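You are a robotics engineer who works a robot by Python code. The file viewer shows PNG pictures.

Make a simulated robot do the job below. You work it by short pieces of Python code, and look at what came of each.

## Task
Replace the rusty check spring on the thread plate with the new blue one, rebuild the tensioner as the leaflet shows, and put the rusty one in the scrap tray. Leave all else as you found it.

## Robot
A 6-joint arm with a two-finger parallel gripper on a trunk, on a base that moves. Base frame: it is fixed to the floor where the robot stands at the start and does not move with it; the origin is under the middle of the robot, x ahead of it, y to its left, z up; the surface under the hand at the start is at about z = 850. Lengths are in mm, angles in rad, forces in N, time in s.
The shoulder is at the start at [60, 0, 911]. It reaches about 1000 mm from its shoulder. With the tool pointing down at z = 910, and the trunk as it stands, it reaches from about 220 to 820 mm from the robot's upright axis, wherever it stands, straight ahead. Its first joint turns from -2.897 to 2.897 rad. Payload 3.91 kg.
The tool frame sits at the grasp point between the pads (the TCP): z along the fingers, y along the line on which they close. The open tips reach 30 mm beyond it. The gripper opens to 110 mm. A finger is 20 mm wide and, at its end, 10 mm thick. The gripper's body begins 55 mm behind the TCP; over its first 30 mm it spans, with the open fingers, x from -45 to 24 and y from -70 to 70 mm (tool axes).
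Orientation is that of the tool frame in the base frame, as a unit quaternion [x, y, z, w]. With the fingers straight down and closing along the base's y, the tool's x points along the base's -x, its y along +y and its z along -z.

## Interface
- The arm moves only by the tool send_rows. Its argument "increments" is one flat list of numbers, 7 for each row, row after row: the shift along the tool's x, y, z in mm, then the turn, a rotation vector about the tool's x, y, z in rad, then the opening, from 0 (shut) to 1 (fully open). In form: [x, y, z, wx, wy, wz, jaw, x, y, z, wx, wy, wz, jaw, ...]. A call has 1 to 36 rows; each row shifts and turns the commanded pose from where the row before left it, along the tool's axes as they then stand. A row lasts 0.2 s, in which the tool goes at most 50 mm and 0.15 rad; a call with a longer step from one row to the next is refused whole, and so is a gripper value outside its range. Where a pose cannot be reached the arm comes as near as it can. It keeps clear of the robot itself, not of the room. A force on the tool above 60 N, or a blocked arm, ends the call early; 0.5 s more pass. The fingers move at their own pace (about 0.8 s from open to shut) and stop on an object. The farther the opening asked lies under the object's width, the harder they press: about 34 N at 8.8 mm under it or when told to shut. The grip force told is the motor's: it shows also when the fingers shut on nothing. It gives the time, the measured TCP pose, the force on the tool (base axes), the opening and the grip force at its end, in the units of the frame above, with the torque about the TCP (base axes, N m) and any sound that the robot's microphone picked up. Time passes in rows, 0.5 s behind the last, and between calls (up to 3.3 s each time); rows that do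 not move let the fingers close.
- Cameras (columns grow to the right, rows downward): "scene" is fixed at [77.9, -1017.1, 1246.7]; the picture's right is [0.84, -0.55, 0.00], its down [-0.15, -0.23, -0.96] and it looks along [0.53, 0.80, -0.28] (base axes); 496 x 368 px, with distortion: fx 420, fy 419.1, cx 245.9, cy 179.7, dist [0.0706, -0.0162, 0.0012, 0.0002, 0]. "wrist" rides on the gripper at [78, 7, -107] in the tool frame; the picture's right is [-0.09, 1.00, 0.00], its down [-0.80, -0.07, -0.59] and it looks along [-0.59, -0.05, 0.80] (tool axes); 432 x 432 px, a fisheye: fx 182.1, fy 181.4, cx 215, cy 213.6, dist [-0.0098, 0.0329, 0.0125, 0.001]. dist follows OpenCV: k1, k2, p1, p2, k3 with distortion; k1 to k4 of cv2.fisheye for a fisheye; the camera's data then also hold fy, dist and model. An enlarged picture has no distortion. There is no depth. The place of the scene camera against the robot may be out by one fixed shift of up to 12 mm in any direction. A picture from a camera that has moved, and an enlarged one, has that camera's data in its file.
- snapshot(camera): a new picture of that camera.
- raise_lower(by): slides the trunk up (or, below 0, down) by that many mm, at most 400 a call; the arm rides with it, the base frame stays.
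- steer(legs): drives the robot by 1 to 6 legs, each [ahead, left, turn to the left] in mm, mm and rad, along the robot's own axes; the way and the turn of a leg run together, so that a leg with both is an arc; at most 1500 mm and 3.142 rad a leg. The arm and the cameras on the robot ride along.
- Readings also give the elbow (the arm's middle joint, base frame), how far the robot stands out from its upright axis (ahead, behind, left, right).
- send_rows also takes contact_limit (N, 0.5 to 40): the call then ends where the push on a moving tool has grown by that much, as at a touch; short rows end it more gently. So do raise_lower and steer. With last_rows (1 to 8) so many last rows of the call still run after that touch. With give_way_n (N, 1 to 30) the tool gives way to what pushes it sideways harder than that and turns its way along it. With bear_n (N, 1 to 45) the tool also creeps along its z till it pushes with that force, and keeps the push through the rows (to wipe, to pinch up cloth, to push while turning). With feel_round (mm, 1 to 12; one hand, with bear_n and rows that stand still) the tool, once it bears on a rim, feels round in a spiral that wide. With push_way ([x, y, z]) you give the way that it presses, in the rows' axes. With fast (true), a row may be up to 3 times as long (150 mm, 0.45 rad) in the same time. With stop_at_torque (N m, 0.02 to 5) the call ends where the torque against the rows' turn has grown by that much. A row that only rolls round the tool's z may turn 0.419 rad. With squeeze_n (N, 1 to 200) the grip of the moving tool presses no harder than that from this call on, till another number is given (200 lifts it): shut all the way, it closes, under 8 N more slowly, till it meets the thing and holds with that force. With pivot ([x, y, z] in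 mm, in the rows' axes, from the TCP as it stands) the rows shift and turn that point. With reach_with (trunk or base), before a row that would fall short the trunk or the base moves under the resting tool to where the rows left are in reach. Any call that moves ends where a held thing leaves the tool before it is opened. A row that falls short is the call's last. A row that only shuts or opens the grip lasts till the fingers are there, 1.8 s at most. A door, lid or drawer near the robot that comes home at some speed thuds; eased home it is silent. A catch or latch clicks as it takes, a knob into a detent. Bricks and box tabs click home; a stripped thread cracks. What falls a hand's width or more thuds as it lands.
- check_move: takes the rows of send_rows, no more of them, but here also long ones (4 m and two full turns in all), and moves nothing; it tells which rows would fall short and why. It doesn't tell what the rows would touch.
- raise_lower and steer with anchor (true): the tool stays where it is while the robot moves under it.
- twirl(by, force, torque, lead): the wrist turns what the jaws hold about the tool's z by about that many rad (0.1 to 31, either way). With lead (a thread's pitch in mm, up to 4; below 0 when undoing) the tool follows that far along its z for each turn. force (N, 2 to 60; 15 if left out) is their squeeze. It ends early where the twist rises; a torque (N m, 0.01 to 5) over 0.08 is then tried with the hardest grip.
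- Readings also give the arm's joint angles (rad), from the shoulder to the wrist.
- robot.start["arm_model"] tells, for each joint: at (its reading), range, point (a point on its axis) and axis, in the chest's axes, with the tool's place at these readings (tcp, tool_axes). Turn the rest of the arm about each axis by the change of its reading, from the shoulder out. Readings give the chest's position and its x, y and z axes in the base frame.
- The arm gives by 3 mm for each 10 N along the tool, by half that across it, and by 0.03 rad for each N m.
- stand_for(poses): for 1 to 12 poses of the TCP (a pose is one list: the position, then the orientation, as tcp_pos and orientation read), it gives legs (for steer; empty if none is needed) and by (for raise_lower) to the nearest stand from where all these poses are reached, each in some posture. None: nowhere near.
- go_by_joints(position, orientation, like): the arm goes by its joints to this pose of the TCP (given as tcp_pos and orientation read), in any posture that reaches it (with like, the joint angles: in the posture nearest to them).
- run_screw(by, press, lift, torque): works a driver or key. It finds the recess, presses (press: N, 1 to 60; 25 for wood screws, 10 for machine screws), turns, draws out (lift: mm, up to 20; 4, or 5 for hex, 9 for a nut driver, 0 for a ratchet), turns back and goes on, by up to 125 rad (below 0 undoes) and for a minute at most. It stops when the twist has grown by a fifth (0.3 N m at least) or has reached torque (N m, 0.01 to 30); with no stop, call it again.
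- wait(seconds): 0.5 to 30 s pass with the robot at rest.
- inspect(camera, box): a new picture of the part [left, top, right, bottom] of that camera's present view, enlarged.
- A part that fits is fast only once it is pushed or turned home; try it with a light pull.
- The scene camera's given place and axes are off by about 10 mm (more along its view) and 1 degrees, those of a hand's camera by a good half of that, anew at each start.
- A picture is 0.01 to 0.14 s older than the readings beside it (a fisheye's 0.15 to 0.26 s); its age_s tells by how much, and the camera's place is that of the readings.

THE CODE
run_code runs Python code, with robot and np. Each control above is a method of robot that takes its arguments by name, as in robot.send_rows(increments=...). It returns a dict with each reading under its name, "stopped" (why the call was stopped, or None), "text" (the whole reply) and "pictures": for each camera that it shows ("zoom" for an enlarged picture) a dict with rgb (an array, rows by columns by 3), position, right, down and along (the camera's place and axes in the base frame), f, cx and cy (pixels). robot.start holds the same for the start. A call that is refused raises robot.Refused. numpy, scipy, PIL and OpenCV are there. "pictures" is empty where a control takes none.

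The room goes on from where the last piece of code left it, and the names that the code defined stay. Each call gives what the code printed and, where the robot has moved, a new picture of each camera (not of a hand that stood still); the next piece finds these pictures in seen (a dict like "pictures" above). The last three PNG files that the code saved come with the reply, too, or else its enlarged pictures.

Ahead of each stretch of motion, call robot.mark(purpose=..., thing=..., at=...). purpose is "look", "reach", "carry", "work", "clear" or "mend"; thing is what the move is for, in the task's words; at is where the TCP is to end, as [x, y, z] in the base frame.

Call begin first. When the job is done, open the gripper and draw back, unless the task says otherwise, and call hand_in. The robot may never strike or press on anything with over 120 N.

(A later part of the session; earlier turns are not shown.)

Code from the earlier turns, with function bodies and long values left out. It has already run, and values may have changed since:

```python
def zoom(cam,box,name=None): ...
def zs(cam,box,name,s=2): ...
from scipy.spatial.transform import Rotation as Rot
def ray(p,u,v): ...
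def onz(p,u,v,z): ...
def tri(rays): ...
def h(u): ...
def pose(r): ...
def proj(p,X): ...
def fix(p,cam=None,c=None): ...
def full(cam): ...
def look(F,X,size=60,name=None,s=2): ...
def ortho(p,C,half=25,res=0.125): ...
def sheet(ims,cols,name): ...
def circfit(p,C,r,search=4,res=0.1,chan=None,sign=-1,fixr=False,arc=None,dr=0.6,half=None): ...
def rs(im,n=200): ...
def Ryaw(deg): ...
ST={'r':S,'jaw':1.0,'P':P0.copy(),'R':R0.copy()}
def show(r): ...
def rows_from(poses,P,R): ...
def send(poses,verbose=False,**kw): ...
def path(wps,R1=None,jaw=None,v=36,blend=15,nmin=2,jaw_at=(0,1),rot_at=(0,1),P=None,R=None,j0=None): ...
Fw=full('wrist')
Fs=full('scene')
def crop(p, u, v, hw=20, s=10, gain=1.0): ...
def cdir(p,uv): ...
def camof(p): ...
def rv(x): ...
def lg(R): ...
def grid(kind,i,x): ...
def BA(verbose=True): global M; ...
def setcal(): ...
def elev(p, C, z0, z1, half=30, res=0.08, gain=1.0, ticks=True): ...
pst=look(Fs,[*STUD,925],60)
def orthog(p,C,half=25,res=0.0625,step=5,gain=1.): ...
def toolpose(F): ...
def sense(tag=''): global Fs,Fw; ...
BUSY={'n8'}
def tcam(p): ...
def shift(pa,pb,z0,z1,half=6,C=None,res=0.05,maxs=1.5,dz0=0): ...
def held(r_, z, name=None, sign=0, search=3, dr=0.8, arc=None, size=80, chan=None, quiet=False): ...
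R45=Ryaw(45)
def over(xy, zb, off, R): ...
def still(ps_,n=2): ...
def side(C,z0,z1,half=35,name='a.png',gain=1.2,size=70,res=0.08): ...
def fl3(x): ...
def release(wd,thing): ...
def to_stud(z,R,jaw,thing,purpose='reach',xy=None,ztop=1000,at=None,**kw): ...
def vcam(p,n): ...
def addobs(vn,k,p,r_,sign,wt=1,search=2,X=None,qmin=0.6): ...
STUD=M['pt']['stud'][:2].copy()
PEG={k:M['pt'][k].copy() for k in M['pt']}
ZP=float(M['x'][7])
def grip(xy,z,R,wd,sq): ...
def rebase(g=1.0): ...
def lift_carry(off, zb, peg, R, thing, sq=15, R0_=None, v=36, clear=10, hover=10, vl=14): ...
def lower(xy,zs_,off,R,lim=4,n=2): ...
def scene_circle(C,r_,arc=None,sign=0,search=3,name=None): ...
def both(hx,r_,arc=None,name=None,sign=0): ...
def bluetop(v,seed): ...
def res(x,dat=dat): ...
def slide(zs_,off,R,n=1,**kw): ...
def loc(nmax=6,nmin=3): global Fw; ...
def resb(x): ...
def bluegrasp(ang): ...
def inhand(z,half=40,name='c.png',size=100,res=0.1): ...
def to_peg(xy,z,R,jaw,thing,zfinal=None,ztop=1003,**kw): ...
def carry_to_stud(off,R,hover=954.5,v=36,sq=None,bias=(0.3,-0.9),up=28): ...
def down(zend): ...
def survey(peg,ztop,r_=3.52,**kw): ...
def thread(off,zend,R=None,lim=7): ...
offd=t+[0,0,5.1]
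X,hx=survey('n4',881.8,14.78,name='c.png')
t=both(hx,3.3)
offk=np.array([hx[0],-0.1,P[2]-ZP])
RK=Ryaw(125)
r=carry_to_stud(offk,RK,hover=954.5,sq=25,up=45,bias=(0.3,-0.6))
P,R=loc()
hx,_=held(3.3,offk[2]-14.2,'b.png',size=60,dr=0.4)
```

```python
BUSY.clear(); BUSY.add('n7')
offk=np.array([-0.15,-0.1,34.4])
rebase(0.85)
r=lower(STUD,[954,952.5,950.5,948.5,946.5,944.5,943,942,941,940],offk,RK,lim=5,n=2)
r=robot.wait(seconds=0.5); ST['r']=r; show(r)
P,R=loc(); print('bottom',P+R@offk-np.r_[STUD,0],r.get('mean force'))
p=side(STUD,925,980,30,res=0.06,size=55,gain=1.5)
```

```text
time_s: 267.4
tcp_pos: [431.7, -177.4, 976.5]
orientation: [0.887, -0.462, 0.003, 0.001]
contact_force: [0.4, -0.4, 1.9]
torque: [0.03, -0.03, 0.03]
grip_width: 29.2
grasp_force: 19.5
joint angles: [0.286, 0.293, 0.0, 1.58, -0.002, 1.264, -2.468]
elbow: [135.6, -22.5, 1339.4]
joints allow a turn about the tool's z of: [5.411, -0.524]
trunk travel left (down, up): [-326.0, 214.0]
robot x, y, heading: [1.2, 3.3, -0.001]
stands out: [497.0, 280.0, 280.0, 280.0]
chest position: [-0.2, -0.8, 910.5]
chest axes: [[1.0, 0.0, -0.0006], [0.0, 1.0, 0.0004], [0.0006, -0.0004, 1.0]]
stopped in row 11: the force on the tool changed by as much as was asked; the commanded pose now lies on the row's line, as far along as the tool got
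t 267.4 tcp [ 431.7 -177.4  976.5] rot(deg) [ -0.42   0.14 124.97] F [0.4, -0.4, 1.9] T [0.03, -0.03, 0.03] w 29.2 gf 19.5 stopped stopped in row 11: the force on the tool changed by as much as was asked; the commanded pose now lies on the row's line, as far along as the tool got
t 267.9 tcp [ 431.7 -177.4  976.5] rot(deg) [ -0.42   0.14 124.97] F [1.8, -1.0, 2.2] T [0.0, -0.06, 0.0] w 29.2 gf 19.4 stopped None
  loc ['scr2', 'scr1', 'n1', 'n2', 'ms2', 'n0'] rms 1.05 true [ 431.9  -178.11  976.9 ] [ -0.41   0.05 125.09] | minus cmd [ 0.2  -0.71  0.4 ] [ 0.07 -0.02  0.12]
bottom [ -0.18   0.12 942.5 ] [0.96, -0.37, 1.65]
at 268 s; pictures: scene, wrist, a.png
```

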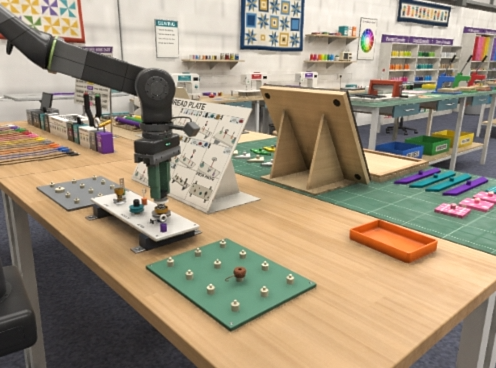

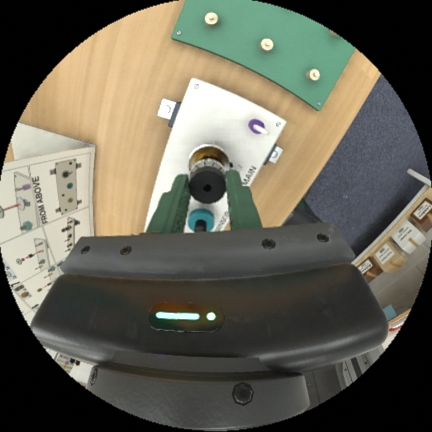

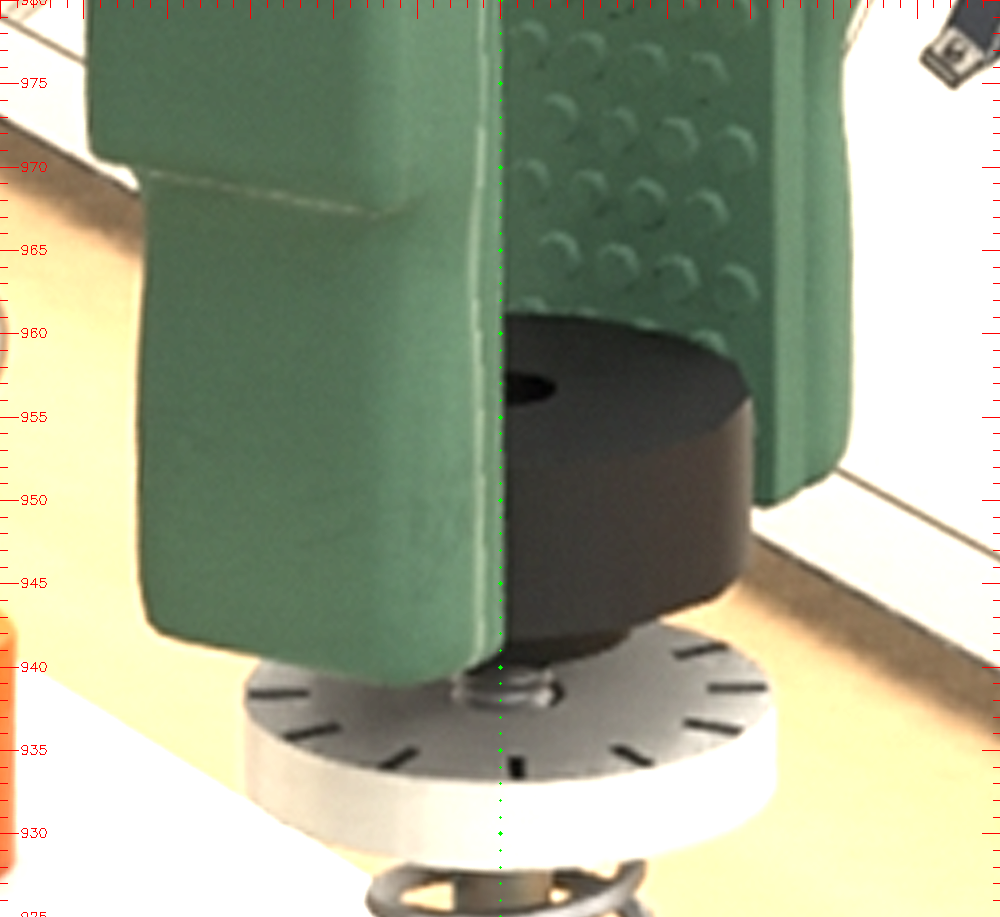

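```python
robot.mark(purpose='work',thing='screw the black knob down',at=fl3(over(STUD,938.4,offk,RK)))
rebase(1.0); z0=ST['P'][2]
ps_=[]
n=16
for k in range(1,n+1):
    t_=k/n; s=3*t_*t_-2*t_**3; Rk=Ryaw(125-240*s)
    ps_.append((over(STUD,942.5-min(1,k/2)*0.9-0.67*s,offk,Rk),Rk,0))
# pure rolls after the first two rows
inc=rows_from(ps_,ST['P'],ST['R']); A=np.array(inc).reshape(-1,7); print(np.round(A,3))
try:
    print(robot.check_move(increments=inc)['text'])
except robot.Refused as ex: print(ex)
```

```text
[[ 0.38 -0.14  0.46 -0.   -0.01  0.05  0.  ]
 [-0.01  0.02  0.47  0.    0.    0.13  0.  ]
 [-0.02  0.03  0.03  0.    0.    0.21  0.  ]
 [-0.03  0.04  0.04  0.    0.    0.27  0.  ]
 [-0.04  0.04  0.05  0.    0.    0.32  0.  ]
 [-0.04  0.05  0.06  0.    0.    0.35  0.  ]
 [-0.05  0.05  0.06  0.    0.    0.38  0.  ]
 [-0.05  0.05  0.06  0.    0.    0.39  0.  ]
 [-0.05  0.05  0.06  0.    0.    0.39  0.  ]
 [-0.05  0.05  0.06  0.    0.    0.38  0.  ]
 [-0.04  0.05  0.06  0.    0.    0.35  0.  ]
 [-0.04  0.04  0.05  0.    0.    0.32  0.  ]
 [-0.03  0.04  0.04  0.    0.    0.27  0.  ]
 [-0.02  0.03  0.03  0.    0.    0.21  0.  ]
 [-0.01  0.02  0.02  0.    0.    0.13  0.  ]
 [-0.01  0.01  0.01  0.    0.    0.05  0.  ]]
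every row is in reach
at 268 s; pictures: scene, wrist
```

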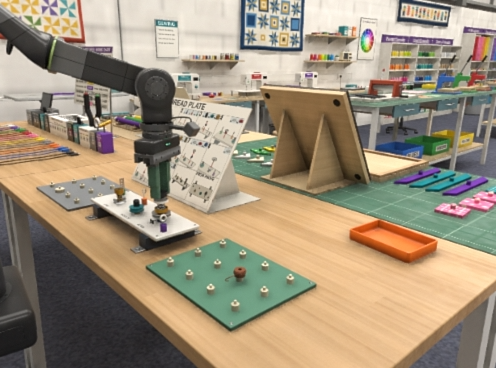

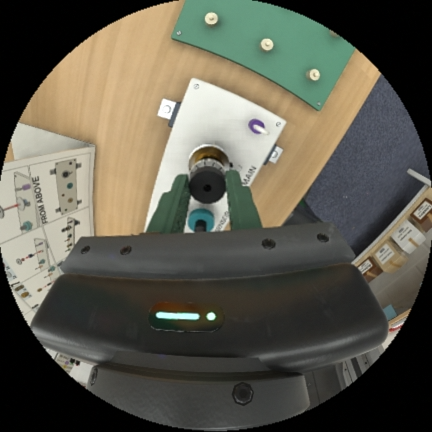

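```python
steps=np.array([0.03,0.07,0.11]+[0.14]*27+[0.11,0.07,0.03]); cum=np.cumsum(steps)
ps_=[]
for k,a in enumerate(cum):
    Rk=Ryaw(125-np.degrees(a)); ps_.append((over(STUD,942.5-min(1,(k+1)/2)*0.9-a/(2*np.pi),offk,Rk),Rk,0))
r=send(still(ps_,3),stop_at_torque=0.25,verbose=True)
p=side(STUD,925,980,30,res=0.06,size=55,gain=1.5)
print('hole vs start',shift(pst,p,950,955,4,dz0=3.5,maxs=2))
```

```text
time_s: 275.1
tcp_pos: [431.9, -177.2, 976.7]
orientation: [0.847, 0.532, -0.001, -0.002]
contact_force: [-2.1, 1.2, 0.2]
mean force: [-2.22, 1.34, 1.12]
torque: [0.03, 0.01, -0.02]
grip_width: 29.2
grasp_force: 19.7
joint angles: [0.288, 0.3, 0.0, 1.574, 0.0, 1.272, 1.731]
elbow: [135.8, -22.8, 1336.9]
joints allow a turn about the tool's z of: [1.222, -4.712]
trunk travel left (down, up): [-326.0, 214.0]
robot x, y, heading: [1.2, 3.3, -0.001]
stands out: [499.0, 280.0, 280.0, 280.0]
chest position: [-0.5, -0.6, 910.5]
chest axes: [[1.0, 0.0, -0.0003], [0.0, 1.0, 0.0002], [0.0003, -0.0002, 1.0]]
t 275.1 tcp [ 431.9 -177.2  976.7] rot(deg) [  -0.14    0.27 -115.73] F [-2.1, 1.2, 0.2] T [0.03, 0.01, -0.02] w 29.2 gf 19.7 stopped None
hole vs start (0.15, 3.331, 0.991)
at 275 s; pictures: scene, wrist, a.png
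```

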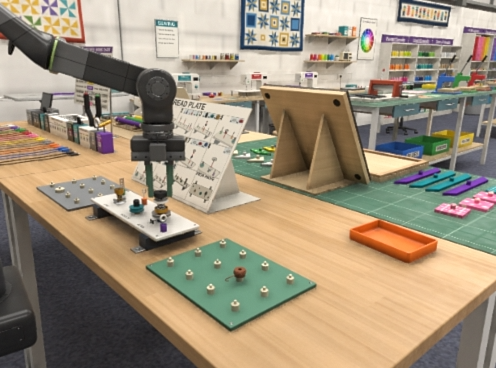

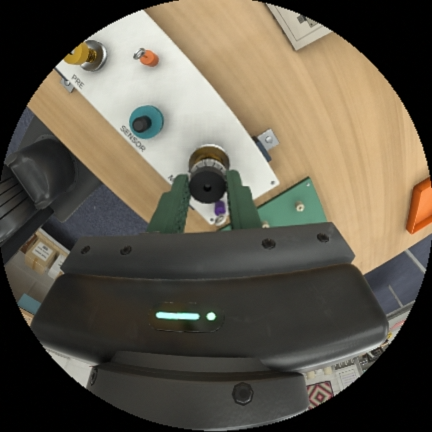

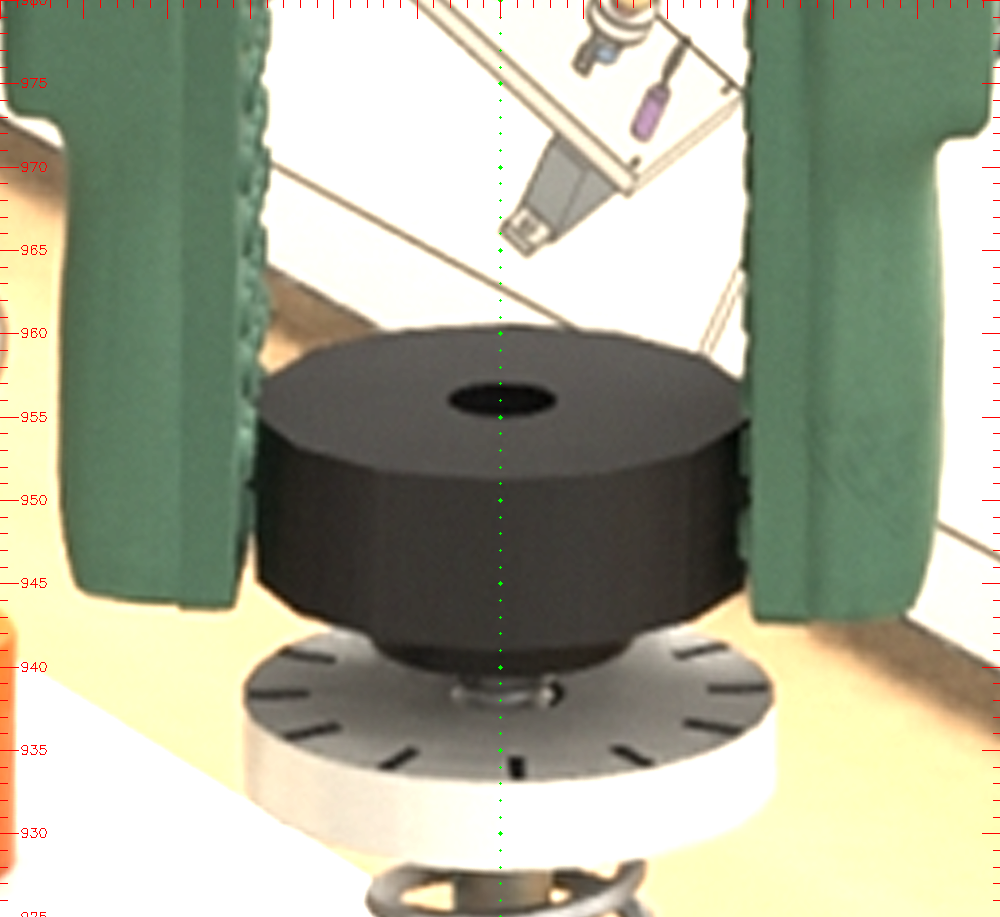

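```python
r=robot.twirl(by=23.5,lead=1.0,force=15); print(r['text']); ST['r']=r
r=robot.wait(seconds=0.5); ST['r']=r; show(r)
p=side(STUD,878,965,35,gain=1.4)
print('hole vs start',shift(pst,p,950,955,3,dz0=0.5,maxs=2))
pk2=look(Fw,[*STUD,952],70,'b.png') if False else None
```

```text
time_s: 348.3
tcp_pos: [431.8, -178.1, 970.9]
orientation: [-0.088, 0.996, 0.001, -0.008]
contact_force: [0.3, 0.9, 0.4]
mean force: [0.36, -0.28, -0.38]
torque: [-0.04, 0.02, 0.01]
grip_width: 44.9
grasp_force: 0.0
joint angles: [0.286, 0.309, 0.0, 1.578, -0.003, 1.271, -0.461]
elbow: [140.6, -24.2, 1337.5]
trunk travel left (down, up): [-326.0, 214.0]
robot x, y, heading: [1.2, 3.3, -0.001]
stands out: [501.0, 280.0, 280.0, 280.0]
chest position: [-0.3, -0.8, 910.5]
chest axes: [[1.0, 0.0, -0.0006], [0.0, 1.0, 0.0004], [0.0006, -0.0004, 1.0]]
fingers rolled: 22.969
strokes: 12
stopped: it turns too hard, or the strokes slip, at about 0.95 N m
t 348.8 tcp [ 431.8 -178.1  970.8] rot(deg) [ 0.11  0.92 10.1 ] F [-0.5, 0.0, -0.3] T [0.0, 0.02, 0.0] w 44.9 gf 0.1 stopped None
hole vs start (0.05, -0.128, 0.99)
at 349 s; pictures: scene, wrist, a.png
```

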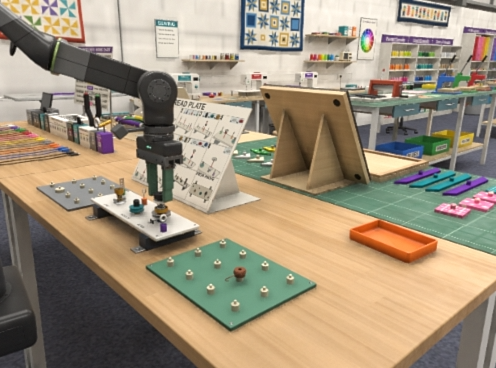

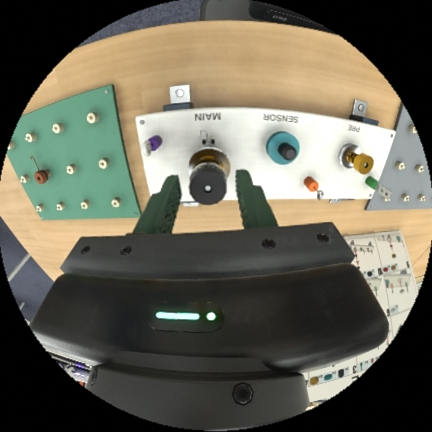

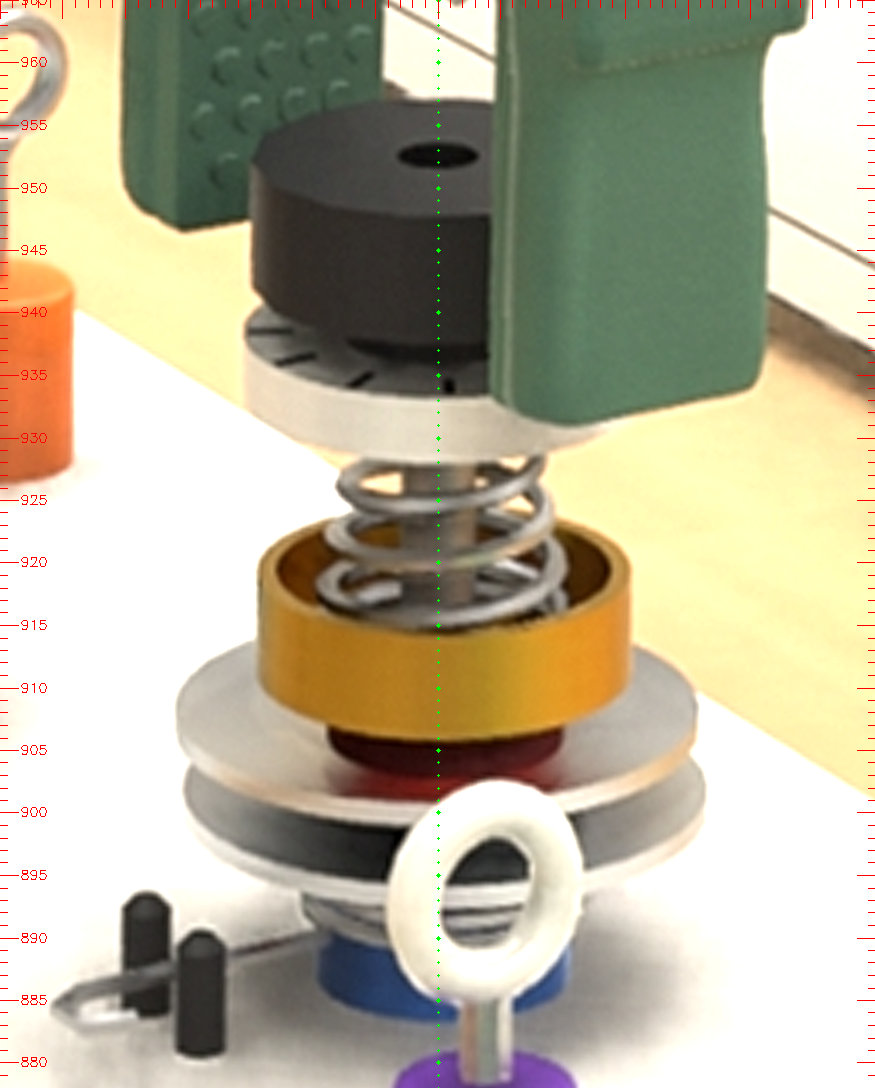

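```python
P,R=loc(); rebase(1.0); ST['jaw']=45/110
robot.mark(purpose='work',thing='light pull on the black knob to check that it holds',at=fl3([*STUD,972]))
Rk=Ryaw(10.1); G=np.r_[STUD,972.0]
r=send([(G,Rk,34/110),(G,Rk,0),(G,Rk,0)],squeeze_n=20)
r=send(still([(G+[0,0,dz],Rk,0) for dz in (1.2,2.5,3.5)],2),contact_limit=12); print(r.get('mean force'))
p=side(STUD,878,965,35,gain=1.4)
print('hole vs start',shift(pst,p,950,955,1.5,C=STUD+[-1.9,0.8],dz0=0.5,maxs=3))
p=look(Fs,[815,-475,865],120,'b.png')
```

```text
loc ['cap', 'scr1', 'ms0', 'n0', 'n1', 'n2'] rms 1.37 true [ 432.15 -178.69  971.84] [ 0.19  0.92 10.14] | minus cmd [-0.25 -0.62 -3.49] [  1.09   0.41 125.78]
t 350.3 tcp [ 432.6 -178.5  970.1] rot(deg) [ 0.   -0.23  9.64] F [0.4, -1.2, 0.8] T [-0.04, 0.01, -0.17] w 27.2 gf 18.7 stopped None
t 351.5 tcp [ 432.6 -178.5  970.1] rot(deg) [-0.11 -0.11  9.64] F [0.7, 0.6, -9.3] T [0.12, -0.11, 0.14] w 27.2 gf 18.5 stopped None
[-0.03, -0.3, -8.78]
hole vs start (-0.1, -0.119, 0.964)
at 352 s; pictures: scene, wrist, a.png, b.png
```

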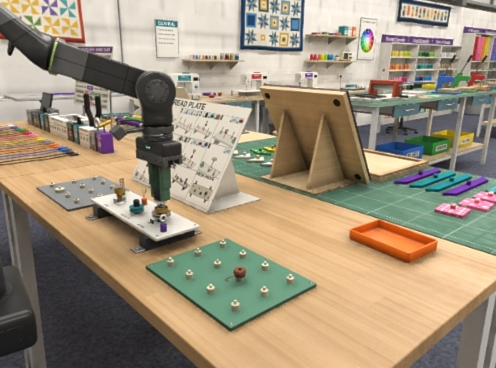

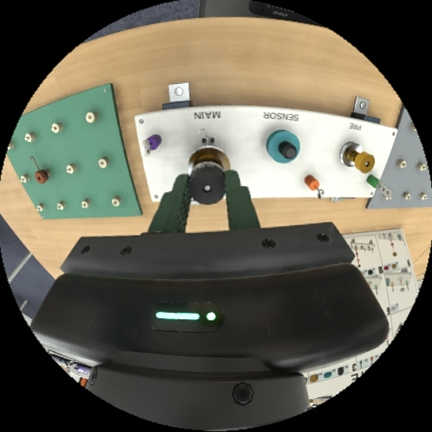

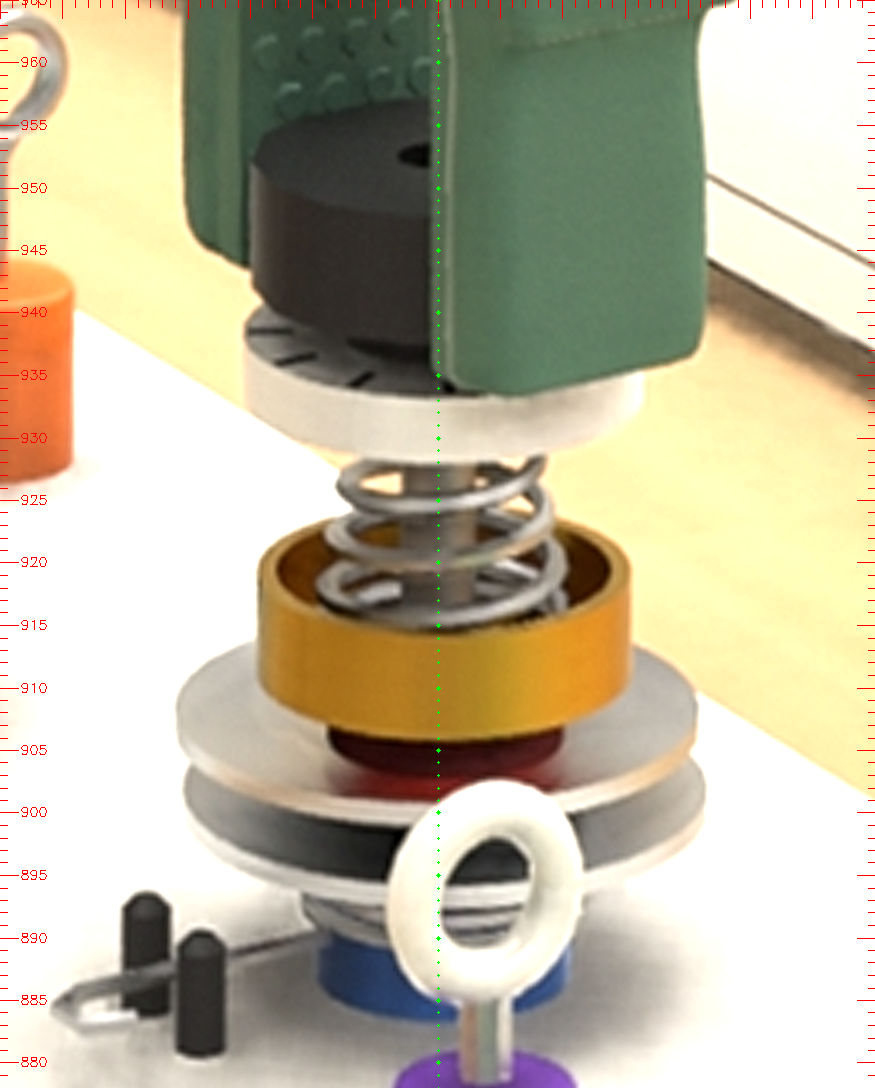

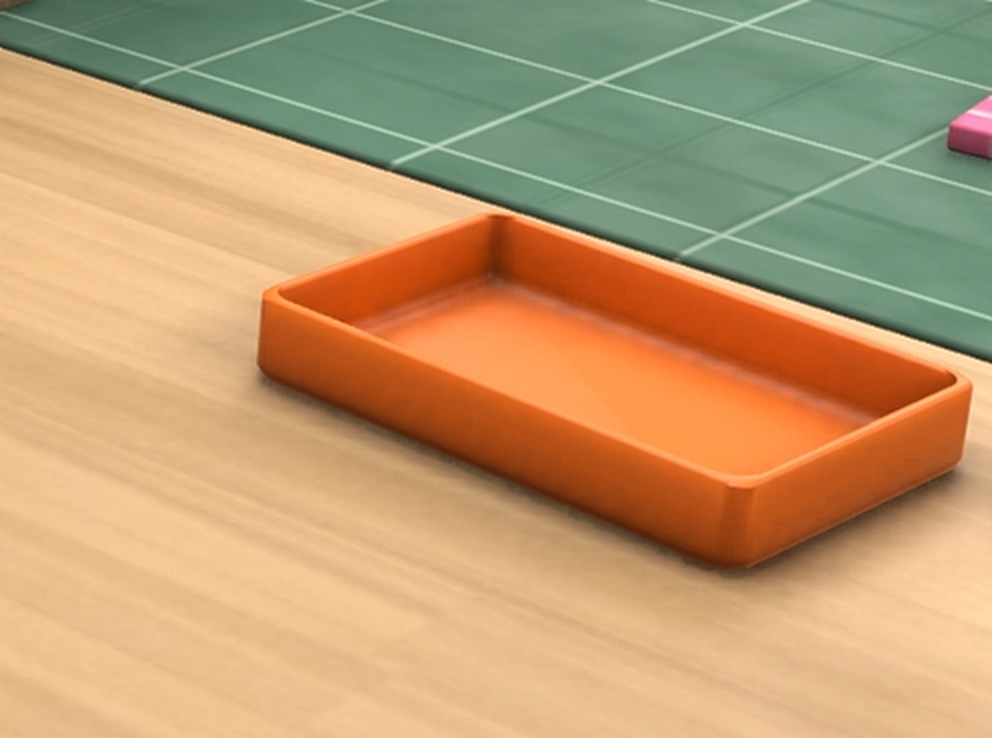

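```python
q=fix(p)
b0=onz(q,h(737),h(570),849.6); print('near bottom corner',b0)
o,d=ray(q,h(738),h(488)); s=np.linalg.norm(b0[:2]-o[:2])/np.linalg.norm(d[:2]); ztop=(o+s*d)[2]; print('rim z',ztop)
cs=np.array([onz(q,h(u),h(v),ztop) for u,v in [(252,294),(495,208),(982,379),(739,494)]]); print(cs,cs.mean(0),[np.linalg.norm(cs[i]-cs[i-1]) for i in range(4)])
TR=cs.mean(0)
for dy in (0,35):
  for yaw in (45,):
    qq=Rot.from_matrix(Ryaw(yaw)).as_quat()
    a=robot.stand_for(poses=[[float(TR[0]),float(TR[1]+dy),890.,*map(float,qq)]]); print(dy,a['text'])
a=robot.stand_for(poses=[[float(TR[0]),float(TR[1]),890.,*map(float,qq)],[float(TR[0]),float(TR[1]),940.,*map(float,qq)],[463.,-451.,901.,*map(float,qq)]]); print(a['text'])
pp=zs('scene',[330,120,496,245],'a.png'); pp=zs('scene',[0,150,200,368],'b.png'); pp=zs('wrist',[90,0,330,110],'c.png')
```

```text
near bottom corner [ 795.15 -563.97  849.6 ]
rim z 871.1107982515541
[[ 785.44 -413.68  871.11]
 [ 896.03 -406.83  871.11]
 [ 904.96 -556.69  871.11]
 [ 791.29 -564.29  871.11]] [ 844.43 -485.37  871.11] [np.float64(150.72329627172132), np.float64(110.80094649235797), np.float64(150.12395148584883), np.float64(113.92516468816976)]
0 legs: [[300.0, -150.0, 0.0]]
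by: 0.0
35 legs: [[225.0, -225.0, 0.0]]
by: 0.0
legs: [[300.0, -150.0, 0.0]]
by: 0.0
at 352 s; pictures: scene, wrist, a.png, b.png, c.png
```

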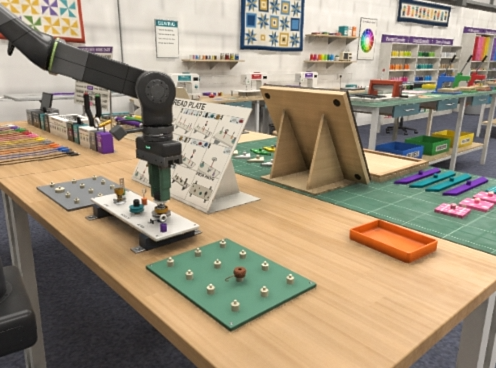

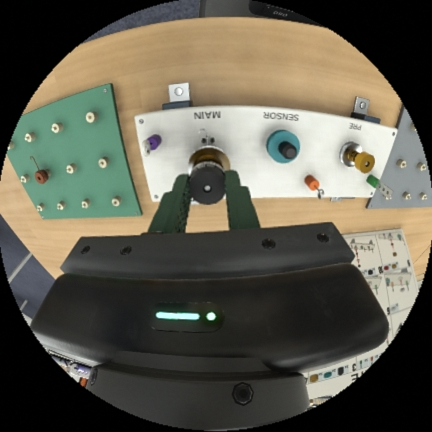

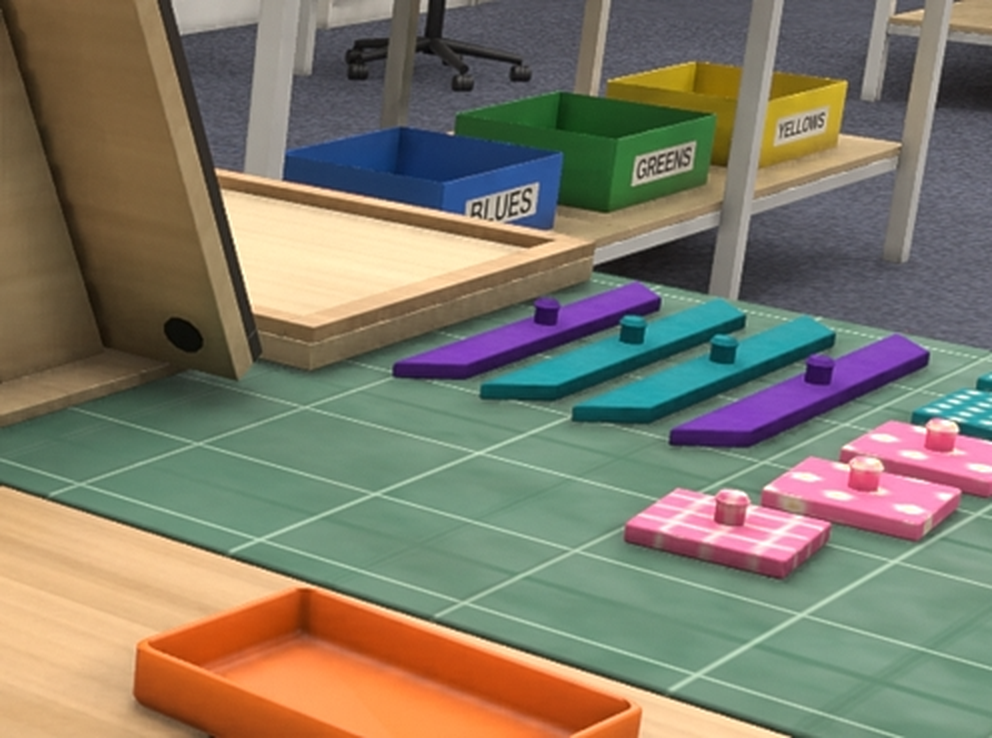

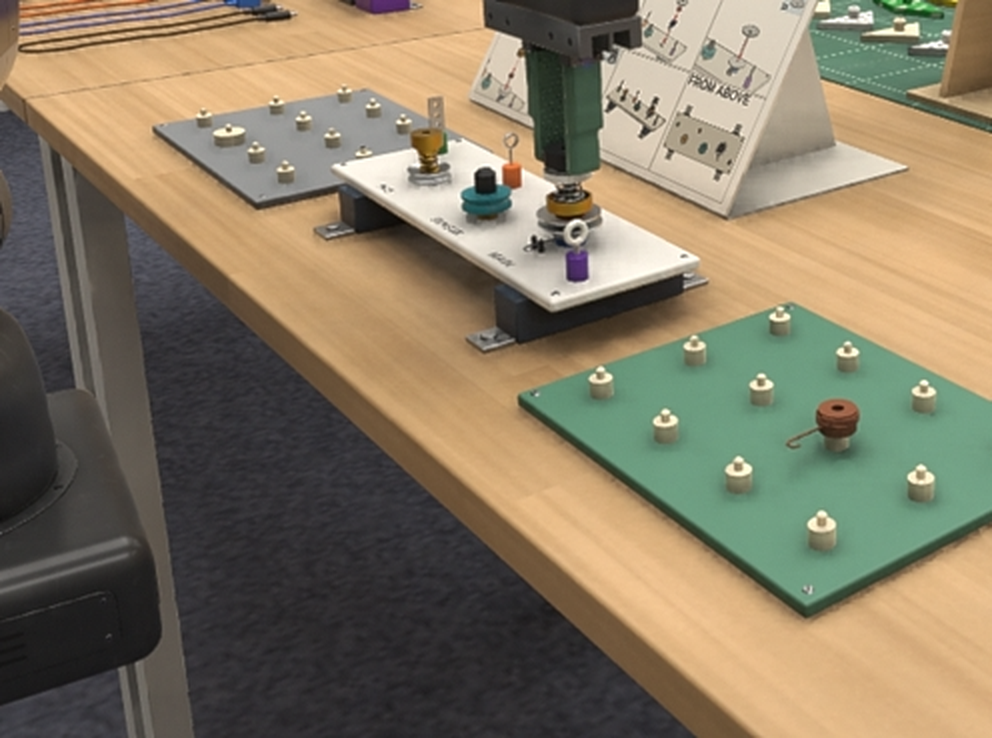

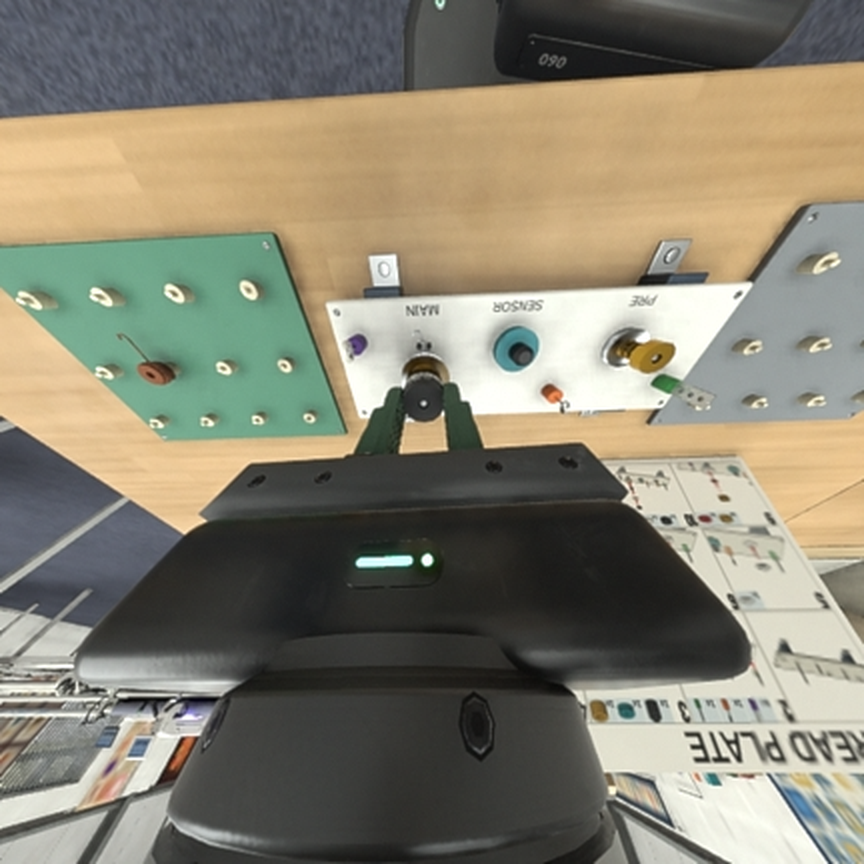

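```python
def Rlean(tilt,yaw=-29):
    R=Ryaw(yaw); return rv(-np.radians(tilt)*R[:,1])@R
RU=np.array([463.3,-451.6,876.0])
for tilt in (34,38,42,46):
    RL=Rlean(tilt); offs=np.array([0,0,27.7])
    seq=[(RU-RL@offs+[0,0,60],RL,0.3),(RU-RL@offs,RL,0.3),(np.array([838,-458,900])-RL@offs,RL,0),(np.array([838,-458,861])-RL@offs,RL,0)]
    print(tilt,RL[:,2],robot.check_move(increments=rows_from(seq,ST['P'],ST['R']))['text'])
```

```text
34 [ 0.49 -0.27 -0.83] every row is in reach
38 [ 0.54 -0.3  -0.79] every row is in reach
42 [ 0.59 -0.32 -0.74] every row is in reach
46 [ 0.63 -0.35 -0.69] every row is in reach
at 352 s; pictures: scene, wrist
```

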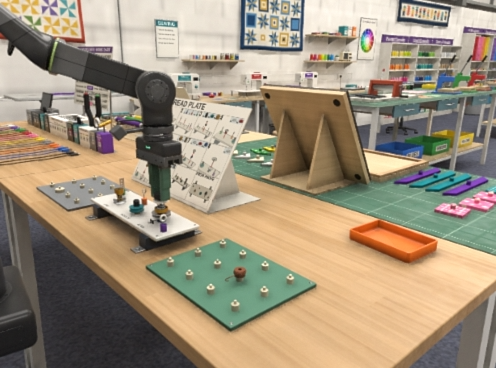

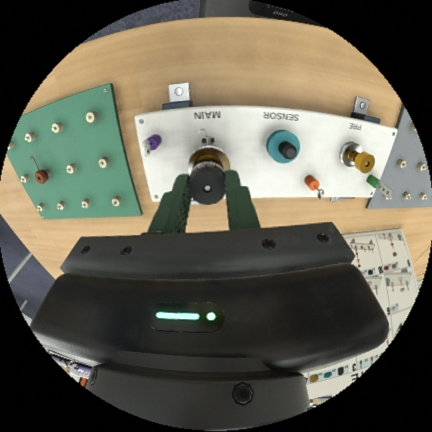

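```python
robot.mark(purpose='clear',thing='black knob',at=fl3([*STUD,1000]))
r=send([(G+[0,0,1.5],Rk,0),(G,Rk,0),(G,Rk,45/110)])
RL=Rlean(36); T=RU-RL@offs
robot.mark(purpose='reach',thing='rusty check spring',at=fl3(T))
ps_=path([np.r_[STUD,1008],T+[0,0,55],T+[0,0,17]],RL,jaw=36,blend=16,rot_at=(0.25,0.9),jaw_at=(0.4,0.45))
r=send(still(ps_))
P,R=loc()
p=tcam(look(Fw,[463,-451,879],70,'b.png')); f=circfit(p,np.array([463.3,-451.6,879.3]),3.52,3,sign=0,dr=0.4); print(f['X'],f['q'])
p=side(STUD,878,965,40,gain=1.3)
```

```text
t 352.6 tcp [ 431.8 -177.9  971.1] rot(deg) [ 0.   -0.23  9.87] F [0.0, 1.2, -0.4] T [-0.01, 0.03, -0.01] w 45.3 gf 0.1 stopped None
t 356.5 tcp [ 448.4 -445.8  915.6] rot(deg) [ -9.18 -35.18 -28.12] F [-1.0, 0.3, 0.5] T [-0.01, -0.01, -0.02] w 35.8 gf 0.1 stopped None
  loc ['n3', 'n6', 'n4', 'n1', 'n9', 'n5'] rms 0.82 true [ 448.7  -444.4   915.03] [ -9.17 -35.22 -28.14] | minus cmd [-0.36 -0.69 -0.38] [-0.03 -0.01 -0.12]
[ 463.42 -451.99  879.3 ] 1.0
at 357 s; pictures: scene, wrist, b.png, a.png
```

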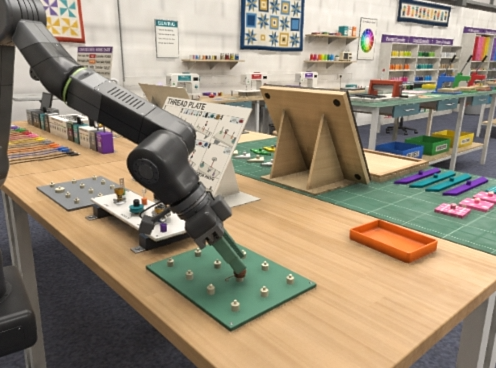

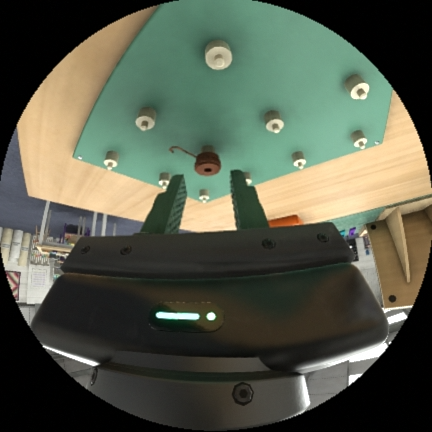

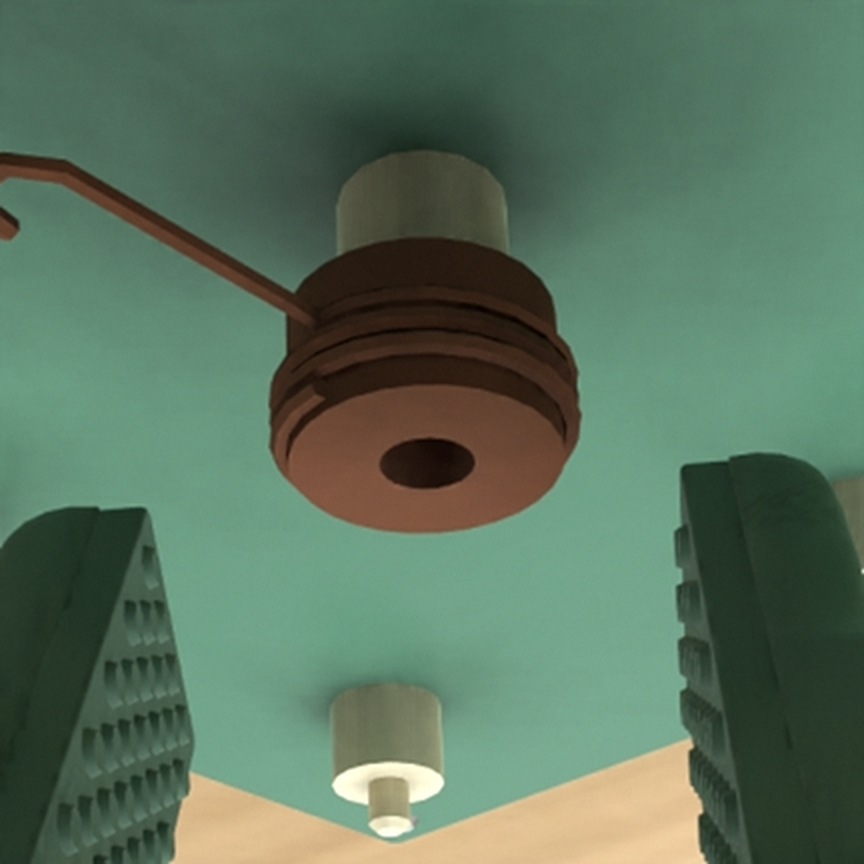

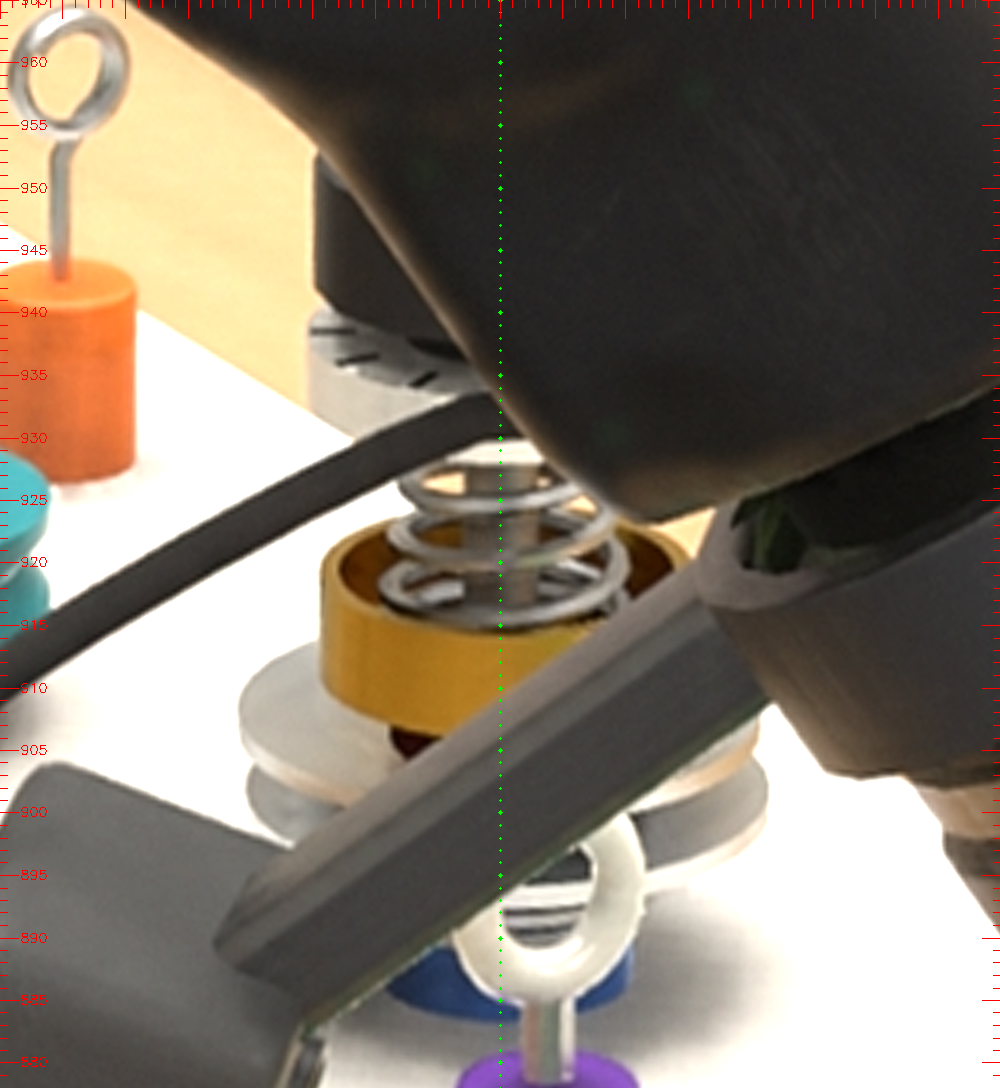

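```python
rebase(0.7)
RU=np.array([463.4,-451.95,876.0]); T=RU-RL@offs
r=send([(T+[0,0,dz],RL,w_/110) for dz,w_ in ((13,36),(8,36),(3,33),(0.5,30),(0,27))],contact_limit=5)
assert not r['stopped']
r=send([(T,RL,0)]*2,squeeze_n=7)
assert 20<r['grip_width']<24
D=np.array([840,-462,861.0]); TD=D-RL@offs
robot.mark(purpose='carry',thing='rusty check spring to the scrap tray',at=fl3(TD))
ps_=[(T,RL,0)]+path([T+[0,0,42],TD+[0,0,60],TD+[0,0,28]],RL,blend=20,v=42)
r=send(still(ps_),squeeze_n=18)
p=look(Fs,[840,-470,880],100,'a.png')
Fw=full('wrist'); p=look(Fw,[840,-470,870],130,'b.png')
```

```text
t 358.2 tcp [ 448.1 -444.3  900.2] rot(deg) [ -9.07 -35.44 -28.14] F [-0.1, 0.4, -0.7] T [0.02, 0.04, -0.02] w 27.1 gf 0.1 stopped None
t 358.9 tcp [ 448.4 -444.9  898.1] rot(deg) [ -8.94 -35.19 -28.13] F [0.7, 0.3, -0.1] T [-0.01, -0.05, -0.02] w 22.8 gf 5.4 stopped None
t 363.7 tcp [ 824.6 -455.9  912. ] rot(deg) [ -9.06 -35.19 -28.13] F [0.2, -0.1, -0.6] T [0.03, 0.01, 0.0] w 22.0 gf 15.3 stopped None
at 364 s; pictures: scene, wrist, a.png, b.png
```

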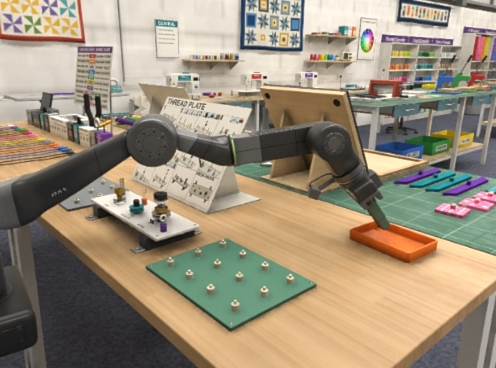

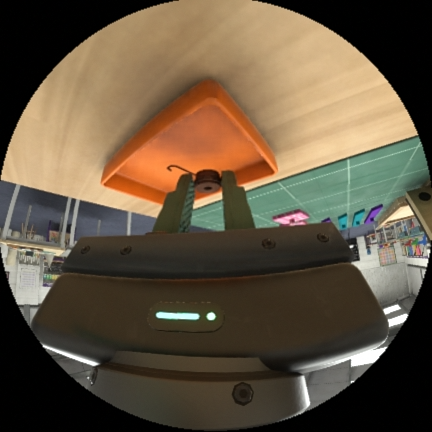

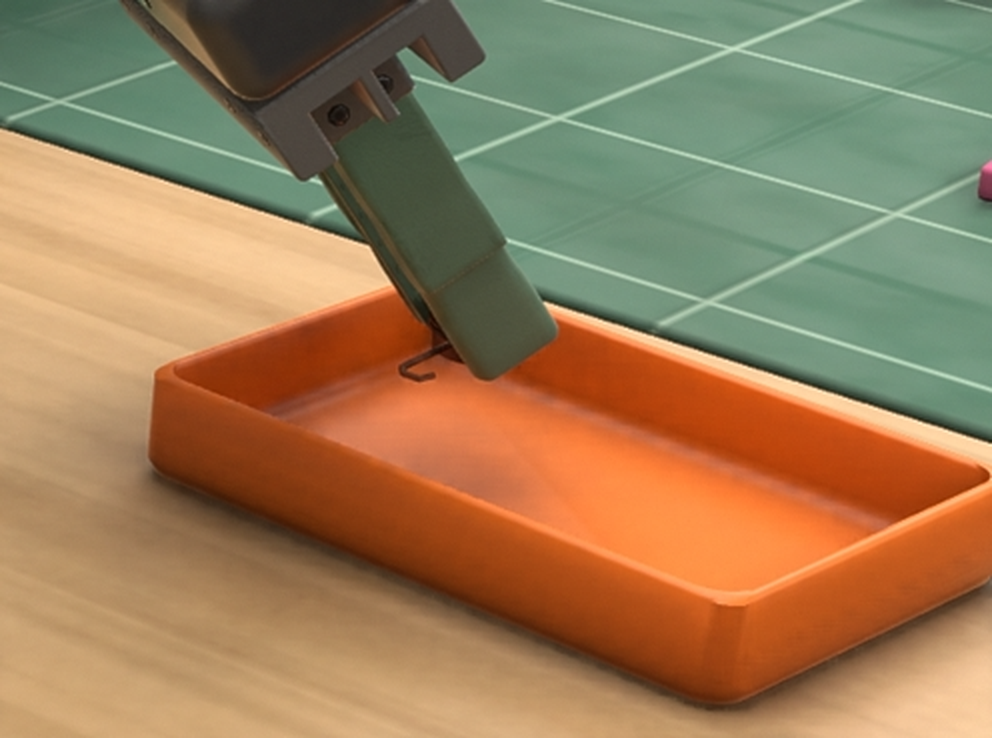

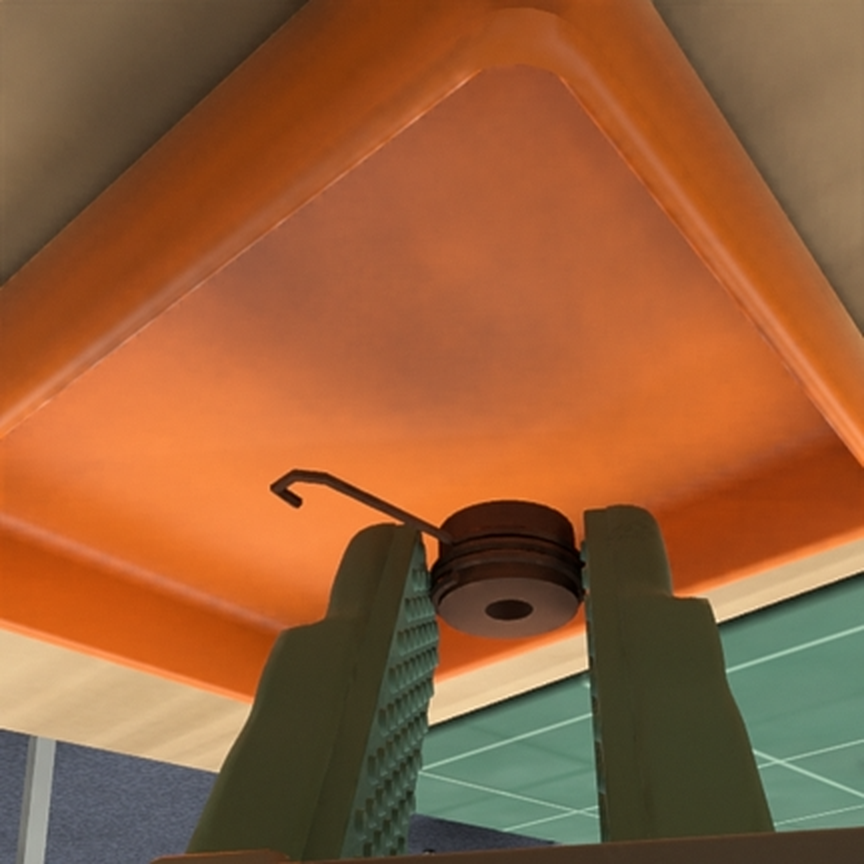

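```python
print(r['elbow'])
assert r['elbow'][2]>1050
r=send(still([(TD+[0,0,dz],RL,0) for dz in (24,19,14,9,5,3,1.5,0.3,-0.8)],1),contact_limit=3)
print(r['elbow'],r.get('mean force'))
P,R=pose(r); print('bottom z',(P+R@offs)[2]-8.5)
p=look(Fs,[840,-470,870],100,'a.png')
```

```text
[418.5, -178.0, 1077.7]
t 365.9 tcp [ 823.8 -455.6  882.4] rot(deg) [ -9.07 -35.33 -28.26] F [0.0, 0.3, 0.5] T [-0.01, 0.0, 0.0] w 22.0 gf 15.0 stopped None
[420.5, -177.4, 1075.3] None
bottom z 851.5148439539207
at 366 s; pictures: scene, wrist, a.png
```

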